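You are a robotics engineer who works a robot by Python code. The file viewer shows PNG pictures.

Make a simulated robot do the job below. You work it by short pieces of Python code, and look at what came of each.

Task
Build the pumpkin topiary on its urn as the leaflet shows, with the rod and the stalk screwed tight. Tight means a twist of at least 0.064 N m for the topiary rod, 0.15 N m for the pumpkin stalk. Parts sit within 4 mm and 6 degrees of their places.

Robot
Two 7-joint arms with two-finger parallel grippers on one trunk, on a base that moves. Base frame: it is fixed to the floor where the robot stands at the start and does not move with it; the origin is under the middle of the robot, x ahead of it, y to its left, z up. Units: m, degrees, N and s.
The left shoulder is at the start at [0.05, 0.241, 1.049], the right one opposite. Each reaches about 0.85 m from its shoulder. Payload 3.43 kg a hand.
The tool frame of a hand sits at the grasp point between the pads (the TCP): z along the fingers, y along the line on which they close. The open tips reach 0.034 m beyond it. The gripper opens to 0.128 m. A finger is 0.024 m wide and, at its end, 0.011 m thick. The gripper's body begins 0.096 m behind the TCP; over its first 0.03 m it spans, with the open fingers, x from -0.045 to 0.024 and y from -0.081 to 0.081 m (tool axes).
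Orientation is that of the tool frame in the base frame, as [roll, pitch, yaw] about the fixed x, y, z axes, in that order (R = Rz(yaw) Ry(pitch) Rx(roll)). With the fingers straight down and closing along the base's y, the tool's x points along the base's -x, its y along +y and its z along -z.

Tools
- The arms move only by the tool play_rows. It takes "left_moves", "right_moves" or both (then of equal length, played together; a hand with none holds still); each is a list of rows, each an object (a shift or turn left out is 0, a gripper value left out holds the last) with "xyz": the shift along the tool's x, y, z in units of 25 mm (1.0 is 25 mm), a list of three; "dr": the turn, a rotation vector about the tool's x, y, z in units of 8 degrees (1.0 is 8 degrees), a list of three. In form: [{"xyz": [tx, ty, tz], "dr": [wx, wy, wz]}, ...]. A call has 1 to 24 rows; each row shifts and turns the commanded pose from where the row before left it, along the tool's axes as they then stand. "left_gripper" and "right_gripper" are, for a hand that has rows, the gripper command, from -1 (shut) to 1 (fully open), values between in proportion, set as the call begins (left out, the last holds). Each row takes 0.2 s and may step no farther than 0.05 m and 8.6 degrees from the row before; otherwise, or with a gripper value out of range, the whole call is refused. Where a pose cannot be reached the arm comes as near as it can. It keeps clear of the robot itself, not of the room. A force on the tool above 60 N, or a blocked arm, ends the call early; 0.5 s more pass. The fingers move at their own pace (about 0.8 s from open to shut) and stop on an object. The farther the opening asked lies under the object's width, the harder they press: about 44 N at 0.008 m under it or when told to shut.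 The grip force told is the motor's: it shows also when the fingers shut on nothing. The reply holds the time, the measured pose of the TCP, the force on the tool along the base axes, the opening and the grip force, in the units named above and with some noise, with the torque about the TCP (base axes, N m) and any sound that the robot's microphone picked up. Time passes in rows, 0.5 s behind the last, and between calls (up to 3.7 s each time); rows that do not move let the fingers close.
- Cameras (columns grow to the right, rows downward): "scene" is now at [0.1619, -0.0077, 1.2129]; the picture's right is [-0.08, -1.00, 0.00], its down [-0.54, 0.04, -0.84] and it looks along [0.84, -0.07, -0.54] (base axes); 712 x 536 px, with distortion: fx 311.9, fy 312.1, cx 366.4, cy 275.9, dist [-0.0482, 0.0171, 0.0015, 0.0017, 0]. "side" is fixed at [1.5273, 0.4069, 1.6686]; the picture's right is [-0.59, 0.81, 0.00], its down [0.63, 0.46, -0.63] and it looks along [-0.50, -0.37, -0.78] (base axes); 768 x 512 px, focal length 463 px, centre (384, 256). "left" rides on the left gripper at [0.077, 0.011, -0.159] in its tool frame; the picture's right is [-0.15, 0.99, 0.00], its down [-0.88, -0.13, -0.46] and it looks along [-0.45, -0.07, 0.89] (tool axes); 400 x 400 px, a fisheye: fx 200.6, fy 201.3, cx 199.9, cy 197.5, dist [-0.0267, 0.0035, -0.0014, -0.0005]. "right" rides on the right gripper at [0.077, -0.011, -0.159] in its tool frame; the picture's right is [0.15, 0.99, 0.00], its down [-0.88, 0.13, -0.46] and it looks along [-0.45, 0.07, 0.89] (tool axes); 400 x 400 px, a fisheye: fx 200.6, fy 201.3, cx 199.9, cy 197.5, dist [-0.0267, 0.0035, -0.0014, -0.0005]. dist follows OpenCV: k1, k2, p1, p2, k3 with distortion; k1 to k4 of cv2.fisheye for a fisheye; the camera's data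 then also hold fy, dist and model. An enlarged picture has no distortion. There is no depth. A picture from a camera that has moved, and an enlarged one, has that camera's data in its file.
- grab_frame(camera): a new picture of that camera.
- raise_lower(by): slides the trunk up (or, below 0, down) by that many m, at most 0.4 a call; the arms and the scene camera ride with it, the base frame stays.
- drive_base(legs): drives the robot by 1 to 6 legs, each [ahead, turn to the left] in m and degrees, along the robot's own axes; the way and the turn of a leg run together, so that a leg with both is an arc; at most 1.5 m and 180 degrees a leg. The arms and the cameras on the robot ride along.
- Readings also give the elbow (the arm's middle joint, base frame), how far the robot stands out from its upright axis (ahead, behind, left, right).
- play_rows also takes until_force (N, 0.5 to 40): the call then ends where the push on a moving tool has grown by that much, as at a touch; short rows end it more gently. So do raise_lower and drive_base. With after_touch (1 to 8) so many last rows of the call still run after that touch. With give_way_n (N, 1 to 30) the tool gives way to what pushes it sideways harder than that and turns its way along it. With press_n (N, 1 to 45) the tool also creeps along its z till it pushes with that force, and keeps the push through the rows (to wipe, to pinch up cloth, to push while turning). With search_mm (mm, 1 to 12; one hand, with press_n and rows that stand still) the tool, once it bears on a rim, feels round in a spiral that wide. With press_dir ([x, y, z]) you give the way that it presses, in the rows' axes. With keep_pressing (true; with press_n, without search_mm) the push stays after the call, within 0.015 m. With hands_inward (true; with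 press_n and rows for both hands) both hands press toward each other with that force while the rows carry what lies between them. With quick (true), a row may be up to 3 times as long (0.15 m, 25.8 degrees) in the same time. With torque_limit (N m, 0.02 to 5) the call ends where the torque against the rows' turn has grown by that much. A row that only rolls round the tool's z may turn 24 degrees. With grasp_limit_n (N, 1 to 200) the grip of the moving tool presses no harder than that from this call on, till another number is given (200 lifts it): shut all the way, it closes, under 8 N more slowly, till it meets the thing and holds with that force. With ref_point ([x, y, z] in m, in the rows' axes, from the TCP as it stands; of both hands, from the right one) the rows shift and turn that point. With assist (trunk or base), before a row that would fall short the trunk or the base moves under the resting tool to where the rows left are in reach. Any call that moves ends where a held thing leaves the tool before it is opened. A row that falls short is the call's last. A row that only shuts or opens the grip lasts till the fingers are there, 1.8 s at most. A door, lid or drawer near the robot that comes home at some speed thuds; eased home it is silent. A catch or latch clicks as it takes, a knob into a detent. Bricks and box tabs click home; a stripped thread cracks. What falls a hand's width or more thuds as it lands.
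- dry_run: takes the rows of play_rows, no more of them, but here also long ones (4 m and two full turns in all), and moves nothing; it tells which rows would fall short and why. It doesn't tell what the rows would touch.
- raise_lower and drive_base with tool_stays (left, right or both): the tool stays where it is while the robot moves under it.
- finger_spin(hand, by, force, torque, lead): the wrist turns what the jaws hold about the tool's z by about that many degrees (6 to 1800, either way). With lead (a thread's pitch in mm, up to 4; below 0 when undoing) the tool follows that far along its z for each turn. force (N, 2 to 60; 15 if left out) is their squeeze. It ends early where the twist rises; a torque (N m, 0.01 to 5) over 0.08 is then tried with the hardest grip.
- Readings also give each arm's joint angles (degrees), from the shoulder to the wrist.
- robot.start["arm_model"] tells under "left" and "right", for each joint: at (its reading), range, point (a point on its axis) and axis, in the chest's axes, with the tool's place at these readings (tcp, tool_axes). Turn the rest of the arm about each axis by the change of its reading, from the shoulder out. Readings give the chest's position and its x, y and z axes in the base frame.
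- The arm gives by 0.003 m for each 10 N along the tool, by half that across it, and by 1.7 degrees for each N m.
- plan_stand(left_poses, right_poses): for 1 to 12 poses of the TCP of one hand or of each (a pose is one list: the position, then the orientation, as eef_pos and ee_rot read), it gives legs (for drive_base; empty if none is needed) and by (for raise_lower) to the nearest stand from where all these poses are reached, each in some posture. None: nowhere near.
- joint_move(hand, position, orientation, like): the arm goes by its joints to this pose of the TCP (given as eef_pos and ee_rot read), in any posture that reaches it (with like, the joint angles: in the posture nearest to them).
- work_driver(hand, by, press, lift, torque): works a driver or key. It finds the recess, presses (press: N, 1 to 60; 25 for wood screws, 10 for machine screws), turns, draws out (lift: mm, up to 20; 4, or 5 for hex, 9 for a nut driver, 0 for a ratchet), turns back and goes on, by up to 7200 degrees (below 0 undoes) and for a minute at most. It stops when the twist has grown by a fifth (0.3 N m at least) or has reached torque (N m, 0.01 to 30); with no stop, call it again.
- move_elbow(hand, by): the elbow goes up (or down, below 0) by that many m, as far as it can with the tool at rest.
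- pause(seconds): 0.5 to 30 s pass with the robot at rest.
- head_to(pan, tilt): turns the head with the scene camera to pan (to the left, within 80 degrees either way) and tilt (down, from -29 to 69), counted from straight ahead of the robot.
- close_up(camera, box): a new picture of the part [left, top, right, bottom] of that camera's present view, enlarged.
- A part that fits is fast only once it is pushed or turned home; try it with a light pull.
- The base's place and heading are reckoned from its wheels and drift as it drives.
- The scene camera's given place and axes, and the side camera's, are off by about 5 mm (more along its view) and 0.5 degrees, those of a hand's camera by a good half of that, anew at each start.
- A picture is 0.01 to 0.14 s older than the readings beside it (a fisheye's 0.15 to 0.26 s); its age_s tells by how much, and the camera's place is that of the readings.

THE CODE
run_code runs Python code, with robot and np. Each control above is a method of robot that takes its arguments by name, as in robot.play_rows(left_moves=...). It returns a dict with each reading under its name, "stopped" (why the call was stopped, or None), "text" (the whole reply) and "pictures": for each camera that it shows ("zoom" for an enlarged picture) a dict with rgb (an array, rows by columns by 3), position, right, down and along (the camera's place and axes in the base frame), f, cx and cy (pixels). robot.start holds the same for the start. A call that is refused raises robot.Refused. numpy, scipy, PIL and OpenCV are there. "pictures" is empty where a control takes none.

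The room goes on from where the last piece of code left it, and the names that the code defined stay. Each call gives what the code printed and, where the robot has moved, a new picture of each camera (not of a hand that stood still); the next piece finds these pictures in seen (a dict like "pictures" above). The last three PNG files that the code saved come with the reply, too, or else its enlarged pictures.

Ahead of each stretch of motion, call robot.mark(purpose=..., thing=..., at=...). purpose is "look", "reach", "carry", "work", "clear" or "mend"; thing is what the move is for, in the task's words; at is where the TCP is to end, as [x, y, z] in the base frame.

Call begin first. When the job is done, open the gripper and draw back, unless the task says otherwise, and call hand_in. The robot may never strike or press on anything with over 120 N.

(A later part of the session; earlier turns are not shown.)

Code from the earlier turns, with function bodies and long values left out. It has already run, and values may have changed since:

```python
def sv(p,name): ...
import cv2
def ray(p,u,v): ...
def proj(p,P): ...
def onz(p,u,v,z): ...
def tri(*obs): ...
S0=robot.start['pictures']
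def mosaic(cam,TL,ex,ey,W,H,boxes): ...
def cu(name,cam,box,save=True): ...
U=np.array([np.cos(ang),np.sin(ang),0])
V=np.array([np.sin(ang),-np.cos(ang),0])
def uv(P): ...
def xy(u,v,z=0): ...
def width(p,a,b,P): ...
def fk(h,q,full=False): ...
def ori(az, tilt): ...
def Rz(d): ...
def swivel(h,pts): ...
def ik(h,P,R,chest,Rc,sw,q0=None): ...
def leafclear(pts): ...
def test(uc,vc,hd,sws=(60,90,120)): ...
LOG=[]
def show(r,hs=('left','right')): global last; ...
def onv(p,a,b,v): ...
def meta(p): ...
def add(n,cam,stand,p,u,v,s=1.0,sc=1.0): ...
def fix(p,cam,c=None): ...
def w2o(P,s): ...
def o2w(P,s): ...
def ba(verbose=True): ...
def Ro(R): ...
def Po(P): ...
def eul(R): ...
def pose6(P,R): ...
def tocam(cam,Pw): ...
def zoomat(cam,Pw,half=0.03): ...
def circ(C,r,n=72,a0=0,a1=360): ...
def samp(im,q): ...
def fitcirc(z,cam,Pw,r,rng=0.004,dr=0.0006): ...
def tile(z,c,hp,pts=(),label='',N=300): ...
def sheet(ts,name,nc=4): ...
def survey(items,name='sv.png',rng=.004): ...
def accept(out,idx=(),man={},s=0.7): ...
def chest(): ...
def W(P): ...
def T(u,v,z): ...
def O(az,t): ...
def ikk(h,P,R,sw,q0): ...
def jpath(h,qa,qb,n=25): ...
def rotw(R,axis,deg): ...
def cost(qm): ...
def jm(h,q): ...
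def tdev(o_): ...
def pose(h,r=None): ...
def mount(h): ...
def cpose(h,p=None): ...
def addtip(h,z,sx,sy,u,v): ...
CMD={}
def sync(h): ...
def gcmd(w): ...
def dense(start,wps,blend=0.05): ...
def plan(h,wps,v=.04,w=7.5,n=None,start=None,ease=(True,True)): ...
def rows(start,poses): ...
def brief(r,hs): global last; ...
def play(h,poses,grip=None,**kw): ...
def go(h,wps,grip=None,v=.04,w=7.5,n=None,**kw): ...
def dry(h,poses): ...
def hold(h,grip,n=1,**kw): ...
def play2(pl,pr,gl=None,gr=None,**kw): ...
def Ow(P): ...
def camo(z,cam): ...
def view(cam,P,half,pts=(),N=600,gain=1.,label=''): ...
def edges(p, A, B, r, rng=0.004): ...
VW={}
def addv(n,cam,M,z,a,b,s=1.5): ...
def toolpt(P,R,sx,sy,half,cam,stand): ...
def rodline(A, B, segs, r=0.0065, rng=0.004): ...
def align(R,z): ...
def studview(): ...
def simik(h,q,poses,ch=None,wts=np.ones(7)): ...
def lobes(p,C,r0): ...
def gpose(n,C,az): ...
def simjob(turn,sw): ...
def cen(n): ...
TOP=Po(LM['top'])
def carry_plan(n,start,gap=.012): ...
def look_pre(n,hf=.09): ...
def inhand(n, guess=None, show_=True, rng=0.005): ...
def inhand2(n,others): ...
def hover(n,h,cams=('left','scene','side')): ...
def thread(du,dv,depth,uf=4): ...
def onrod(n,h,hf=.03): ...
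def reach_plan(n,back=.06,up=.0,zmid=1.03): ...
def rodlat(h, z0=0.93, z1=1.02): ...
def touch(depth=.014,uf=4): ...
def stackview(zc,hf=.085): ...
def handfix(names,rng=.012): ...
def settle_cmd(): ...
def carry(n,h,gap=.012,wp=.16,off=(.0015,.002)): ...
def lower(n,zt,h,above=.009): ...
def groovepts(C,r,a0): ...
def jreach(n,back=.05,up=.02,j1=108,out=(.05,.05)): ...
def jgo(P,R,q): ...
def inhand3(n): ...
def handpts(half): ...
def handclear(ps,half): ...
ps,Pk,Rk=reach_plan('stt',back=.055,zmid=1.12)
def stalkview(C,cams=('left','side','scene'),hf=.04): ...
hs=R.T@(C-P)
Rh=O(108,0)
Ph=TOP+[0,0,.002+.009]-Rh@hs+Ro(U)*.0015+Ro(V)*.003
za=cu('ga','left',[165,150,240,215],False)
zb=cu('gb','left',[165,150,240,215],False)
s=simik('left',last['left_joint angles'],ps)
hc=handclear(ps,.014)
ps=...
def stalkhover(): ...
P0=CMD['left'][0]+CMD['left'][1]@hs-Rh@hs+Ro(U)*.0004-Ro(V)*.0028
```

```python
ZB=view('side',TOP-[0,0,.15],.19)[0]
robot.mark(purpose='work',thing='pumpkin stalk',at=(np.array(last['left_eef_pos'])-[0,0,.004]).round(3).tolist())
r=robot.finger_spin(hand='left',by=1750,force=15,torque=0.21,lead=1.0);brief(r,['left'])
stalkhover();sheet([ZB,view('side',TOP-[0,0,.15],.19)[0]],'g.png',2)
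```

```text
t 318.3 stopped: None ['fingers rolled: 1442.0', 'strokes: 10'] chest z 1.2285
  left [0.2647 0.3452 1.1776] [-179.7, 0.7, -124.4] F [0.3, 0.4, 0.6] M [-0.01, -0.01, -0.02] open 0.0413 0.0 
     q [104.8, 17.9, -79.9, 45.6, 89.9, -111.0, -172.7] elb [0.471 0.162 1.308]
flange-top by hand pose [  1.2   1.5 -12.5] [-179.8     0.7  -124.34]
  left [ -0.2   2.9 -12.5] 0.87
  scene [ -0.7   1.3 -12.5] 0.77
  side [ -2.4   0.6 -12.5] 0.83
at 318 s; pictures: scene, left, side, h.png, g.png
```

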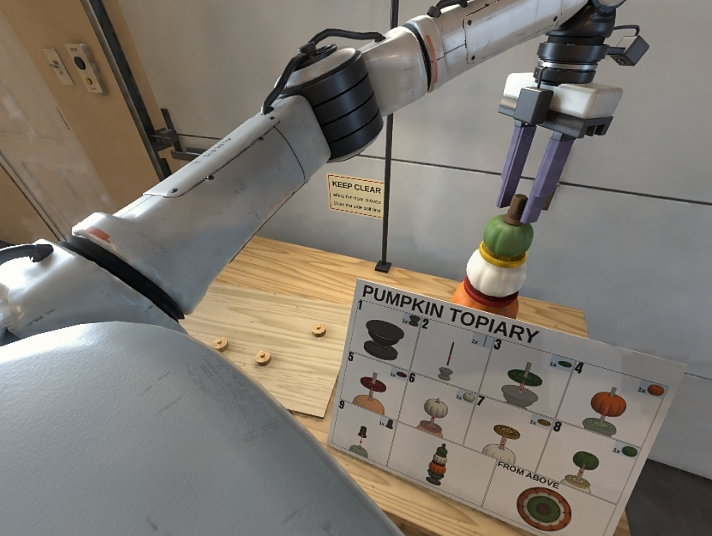

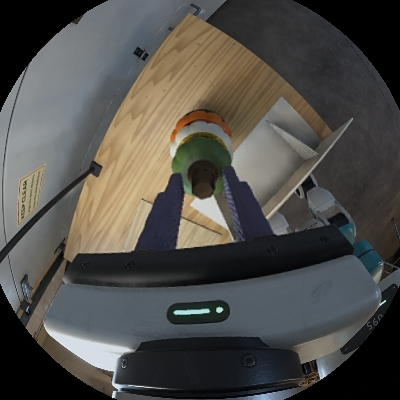

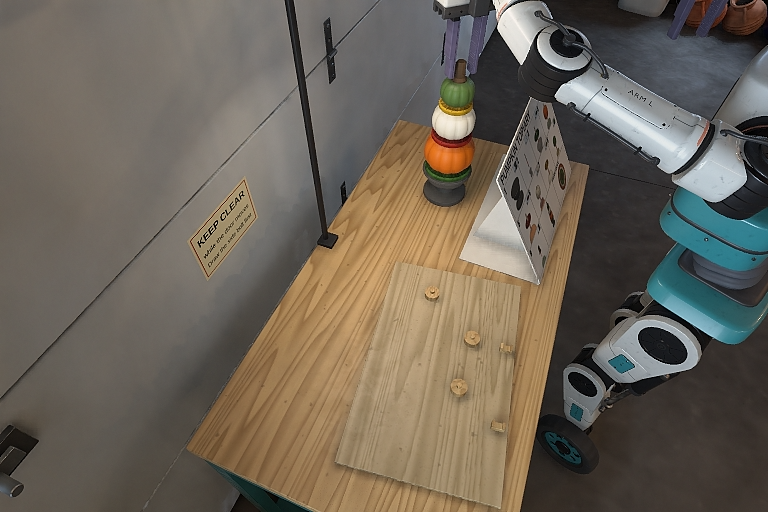

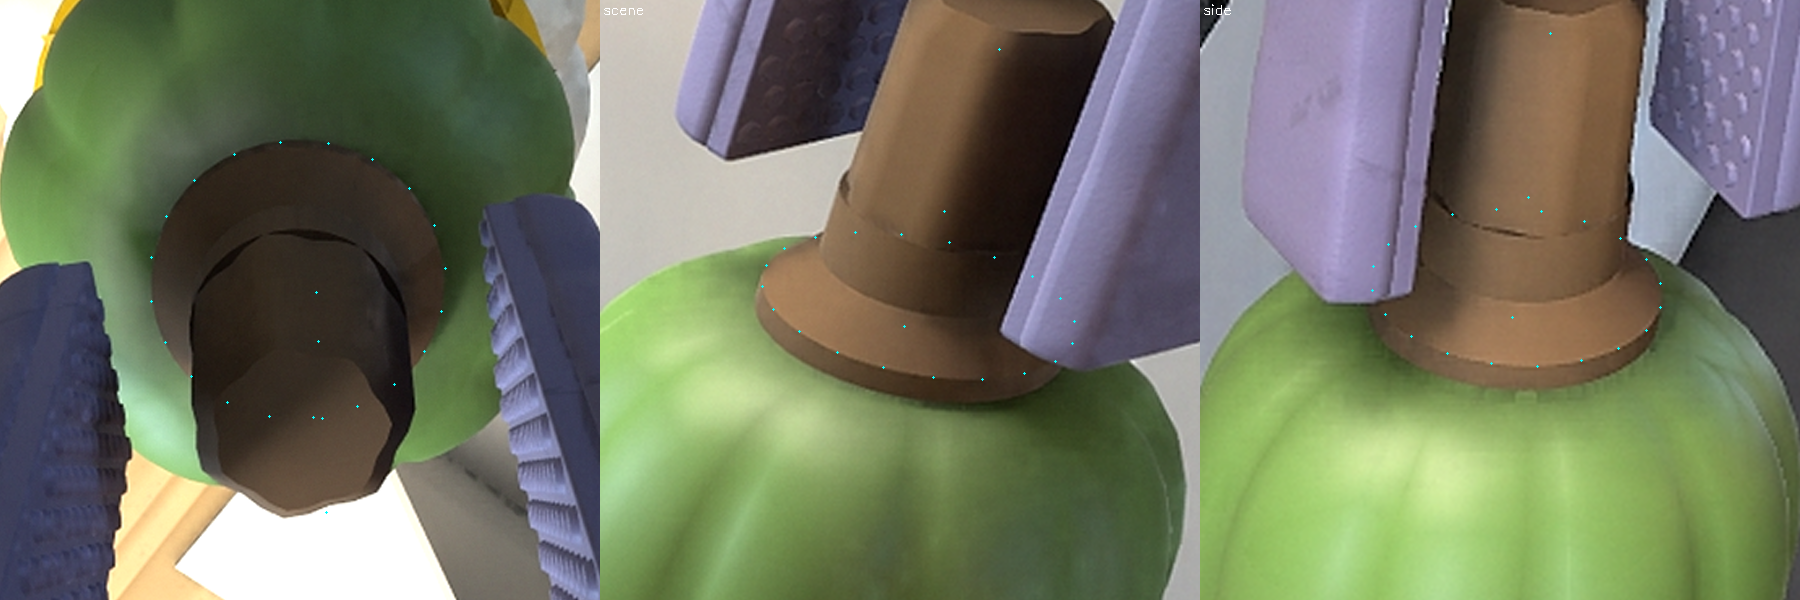

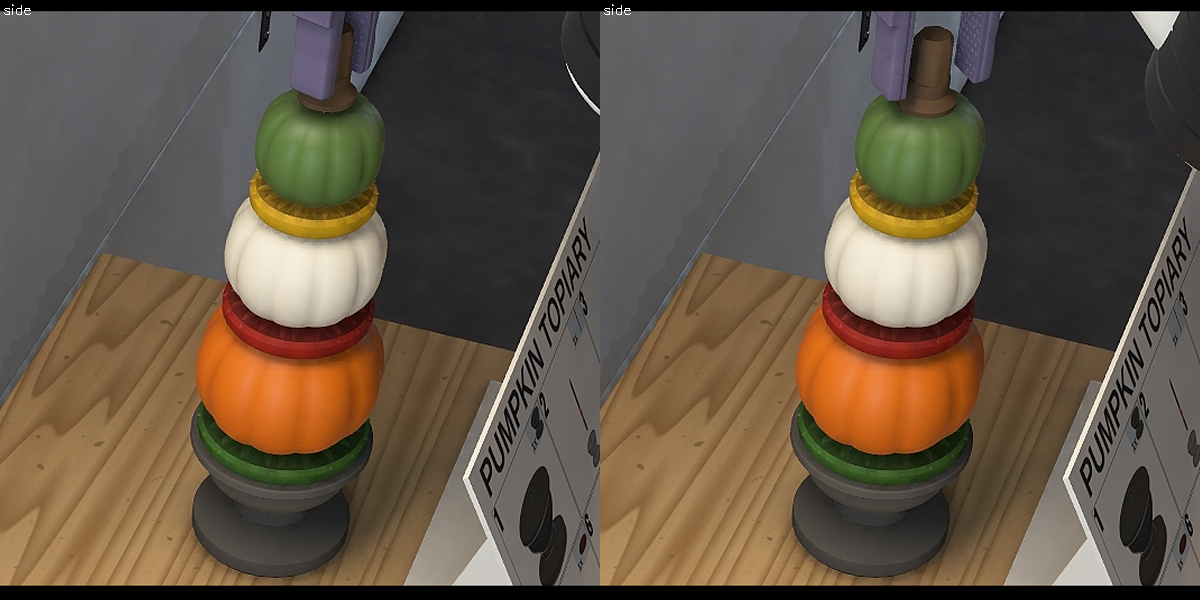

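```python
r=robot.finger_spin(hand='left',by=360,force=15,torque=0.21,lead=1.0);brief(r,['left'])
stalkhover();sheet([ZB,view('side',TOP-[0,0,.15],.19)[0]],'g.png',2)
```

```text
t 337.2 stopped: the twist at the wrist rose to the torque asked for ['fingers rolled: 95.0', 'strokes: 2', 'stopped: the twist at the wrist rose to the torque asked for'] chest z 1.2286
  left [0.2656 0.3469 1.1803] [180.0, -0.7, 19.8] F [0.1, 0.5, -0.4] M [0.02, 0.02, -0.01] open 0.0371 0.0 
     q [100.0, 16.2, -65.9, 45.2, 77.1, -116.3, -29.5] elb [0.467 0.165 1.287]
flange-top by hand pose [ 2.6  2.4 -9.2] [180.    -0.65  19.61]
  left [ 3.2  2.4 -9.2] 0.81
  scene [-1.9 -3.5 -9.2] 0.43
  side [ 2.5 -0.5 -9.2] 1.0
at 337 s; pictures: scene, left, side, h.png, g.png
```

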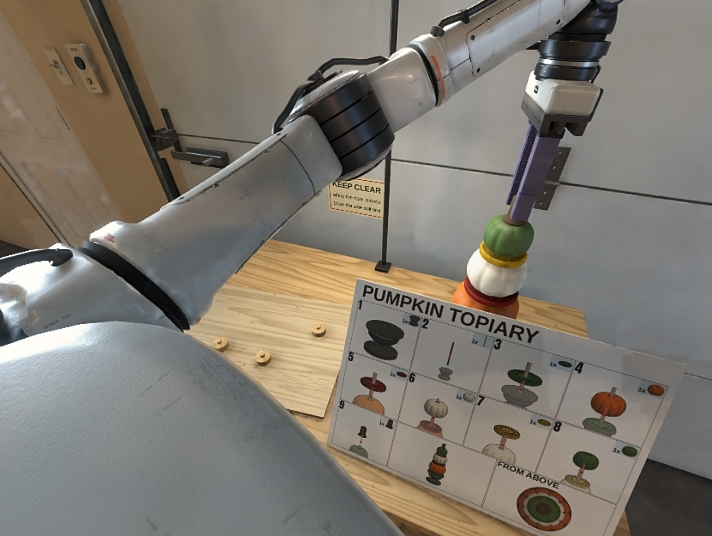

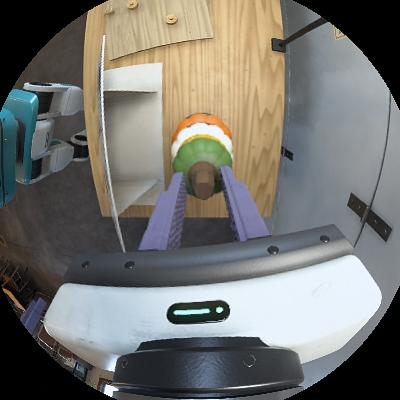

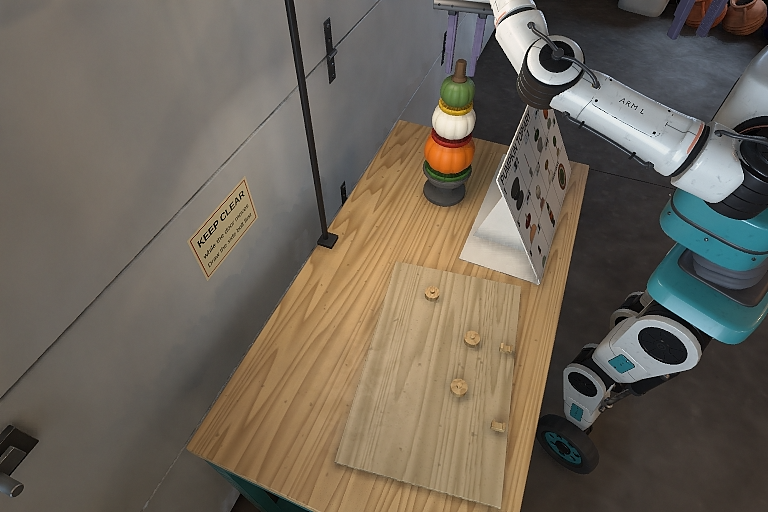

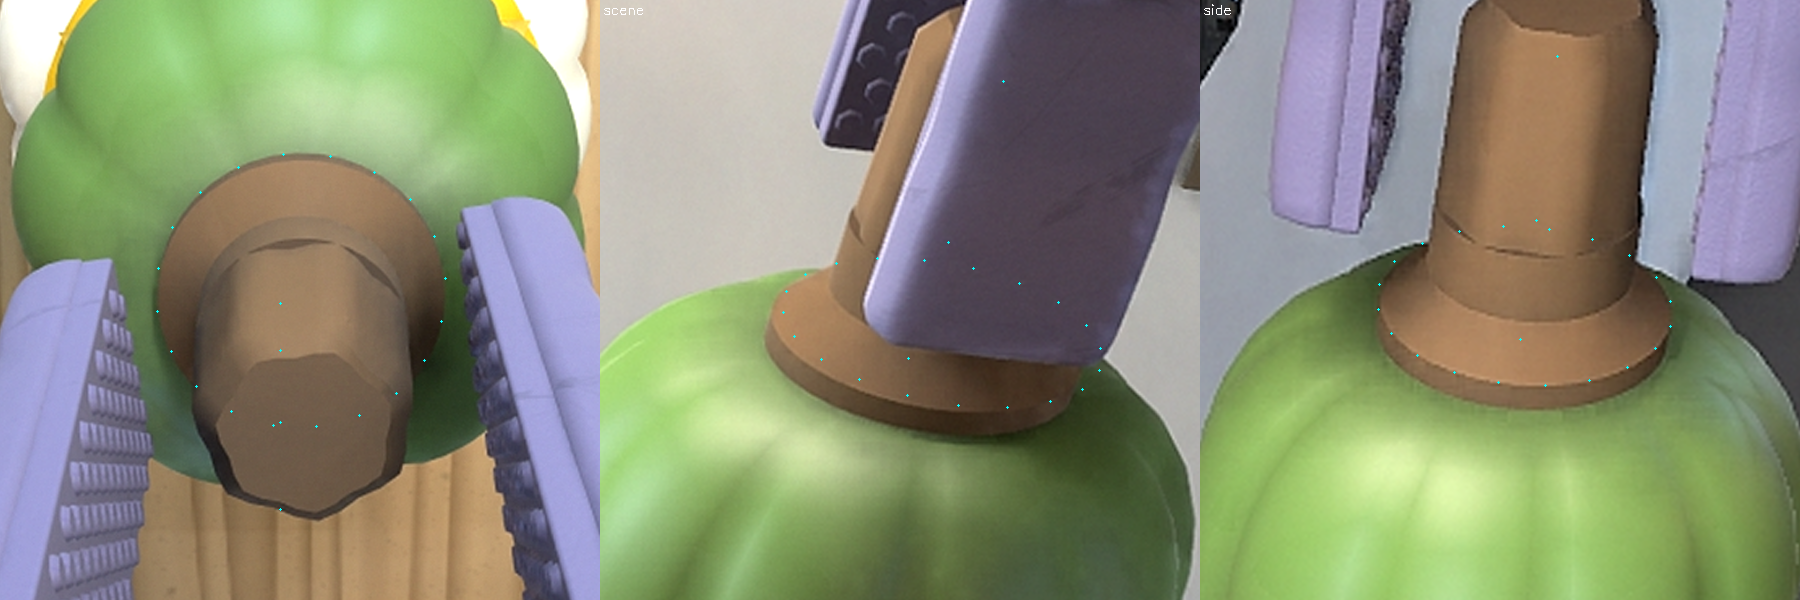

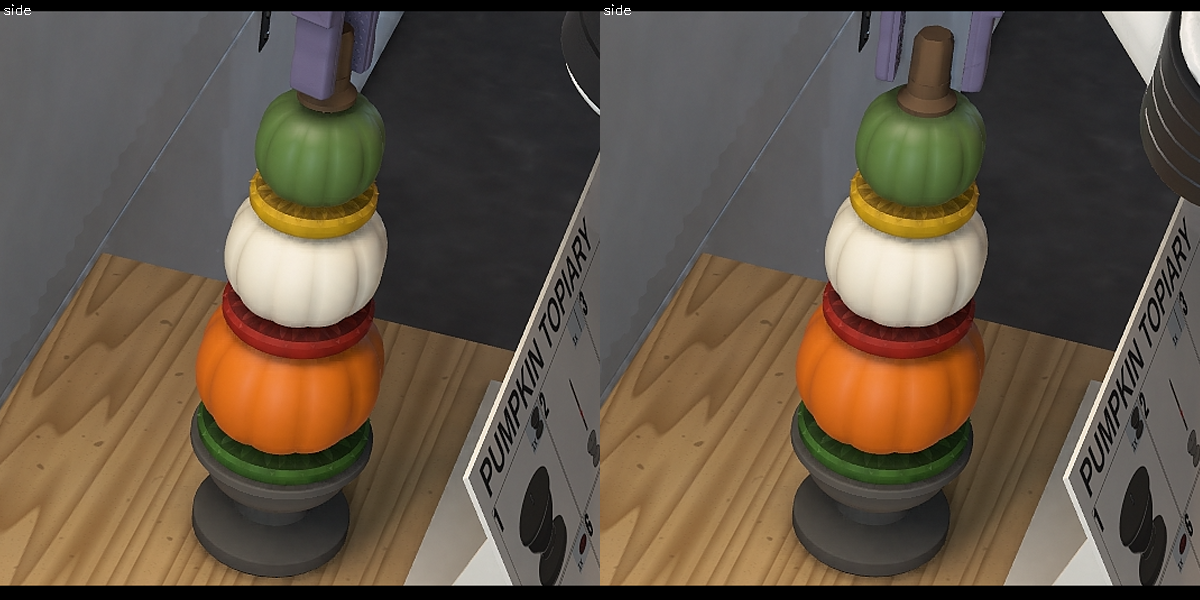

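```python
sync('left');P0,R0_=CMD['left'];Pe=T(.53,.29,1.15)
ps=[CMD['left']]+plan('left',[(P0+Ro(U)*.07-Ro(V)*.009+[0,0,.003],O(172,8),.03),(Pe,O(165,25))],v=.03,w=5)
s=simik('left',last['left_joint angles'],ps);print(len(ps),s[-1][0].round(),max(x[1] for x in s),handclear(ps,.05),dry('left',ps))
robot.mark(purpose='clear',thing='pumpkin stalk',at=Pe.round(3).tolist())
r=play('left',ps,grip=.1)
sheet([view('side',TOP-[0,0,.15],.2,N=800,gain=1.15)[0],view('scene',TOP-[0,0,.08],.13,N=800,gain=1.15)[0]],'g.png',2)
a=np.asarray(S0['side']['rgb'],float);b=np.asarray(robot.grab_frame(camera='side')['pictures']['side']['rgb'],float)
for nm,(x0,y0,x1,y1) in dict(leaflet=(465,225,550,290),urnfoot=(418,186,472,212),board=(330,440,420,490)).items():
    print(nm,cv2.phaseCorrelate(a[y0:y1,x0:x1].mean(2),b[y0:y1,x0:x1].mean(2)))
print([l for L in LOG for l in L['text'].split('\n') if 'sound' in l.lower() or 'heard' in l.lower()])
```

```text
12 [ 76.  82. -49.  98. 106. -96. -32.] 4.4812059239082814e-05 0.05823452616615478 every row is in reach
t 340.5 stopped: None ["left joints allow a turn about the tool's z of: [140.0, -200.0]"] chest z 1.2305
  left [0.5283 0.2871 1.1501] [179.9, 25.1, 26.7] F [-0.5, 0.6, 0.3] M [0.03, 0.05, -0.01] open 0.0998 0.1 
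     q [90.7, 83.9, -65.8, 98.6, 108.0, -93.4, -31.5] elb [0.782 0.039 1.24 ]
leaflet ((-0.022409242513980132, 0.2821998174102589), 0.6120511706026581)
urnfoot ((0.06443192305100709, 0.3913361153295387), 1.0153359007681924)
board ((0.24640179527125383, 0.20486777854641502), 0.42588079259627537)
[]
at 341 s; pictures: scene, left, side, g.png
```

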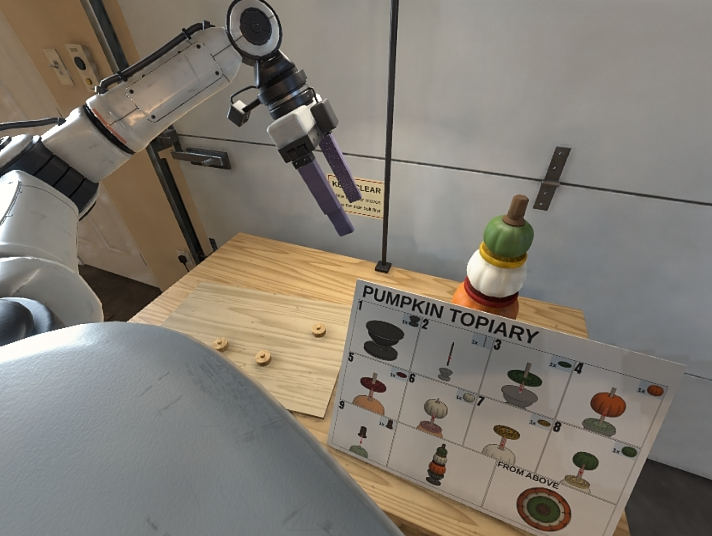

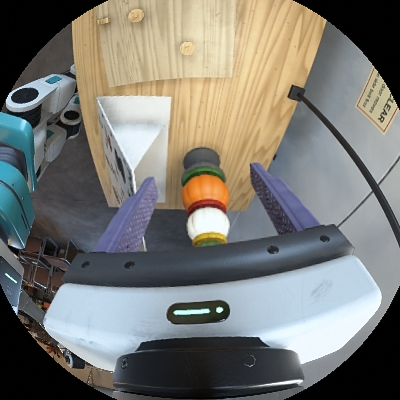

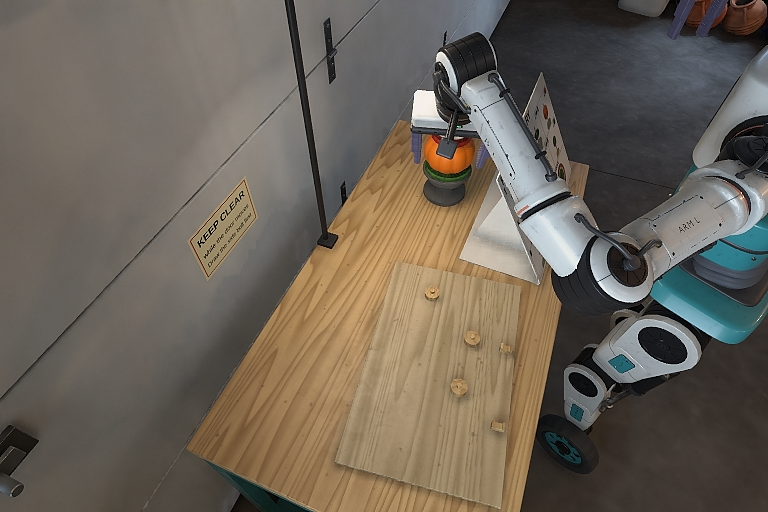

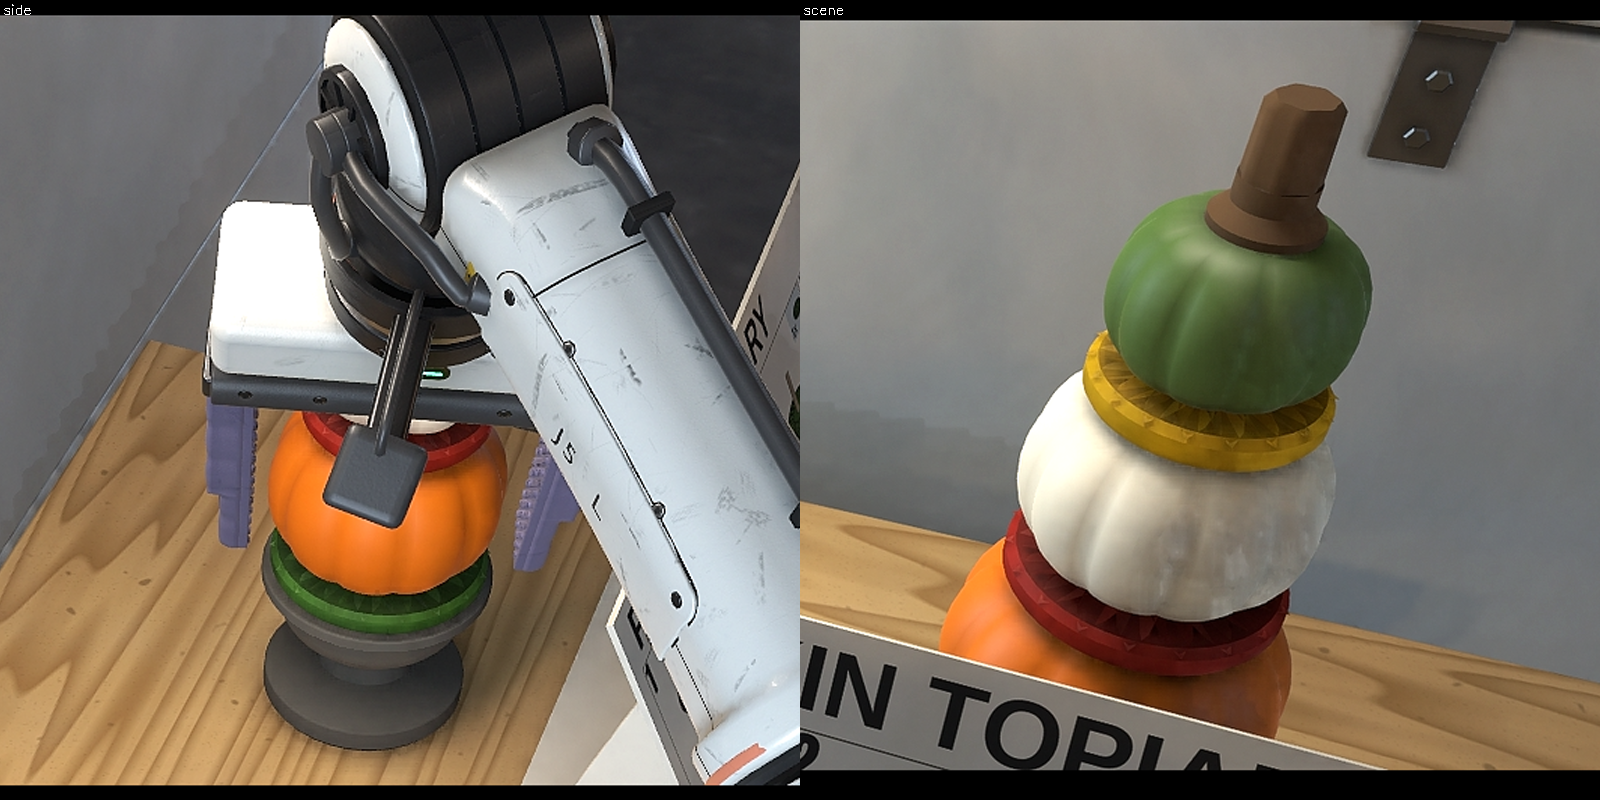

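Request:
hand_in()

```text
Handed in.
```

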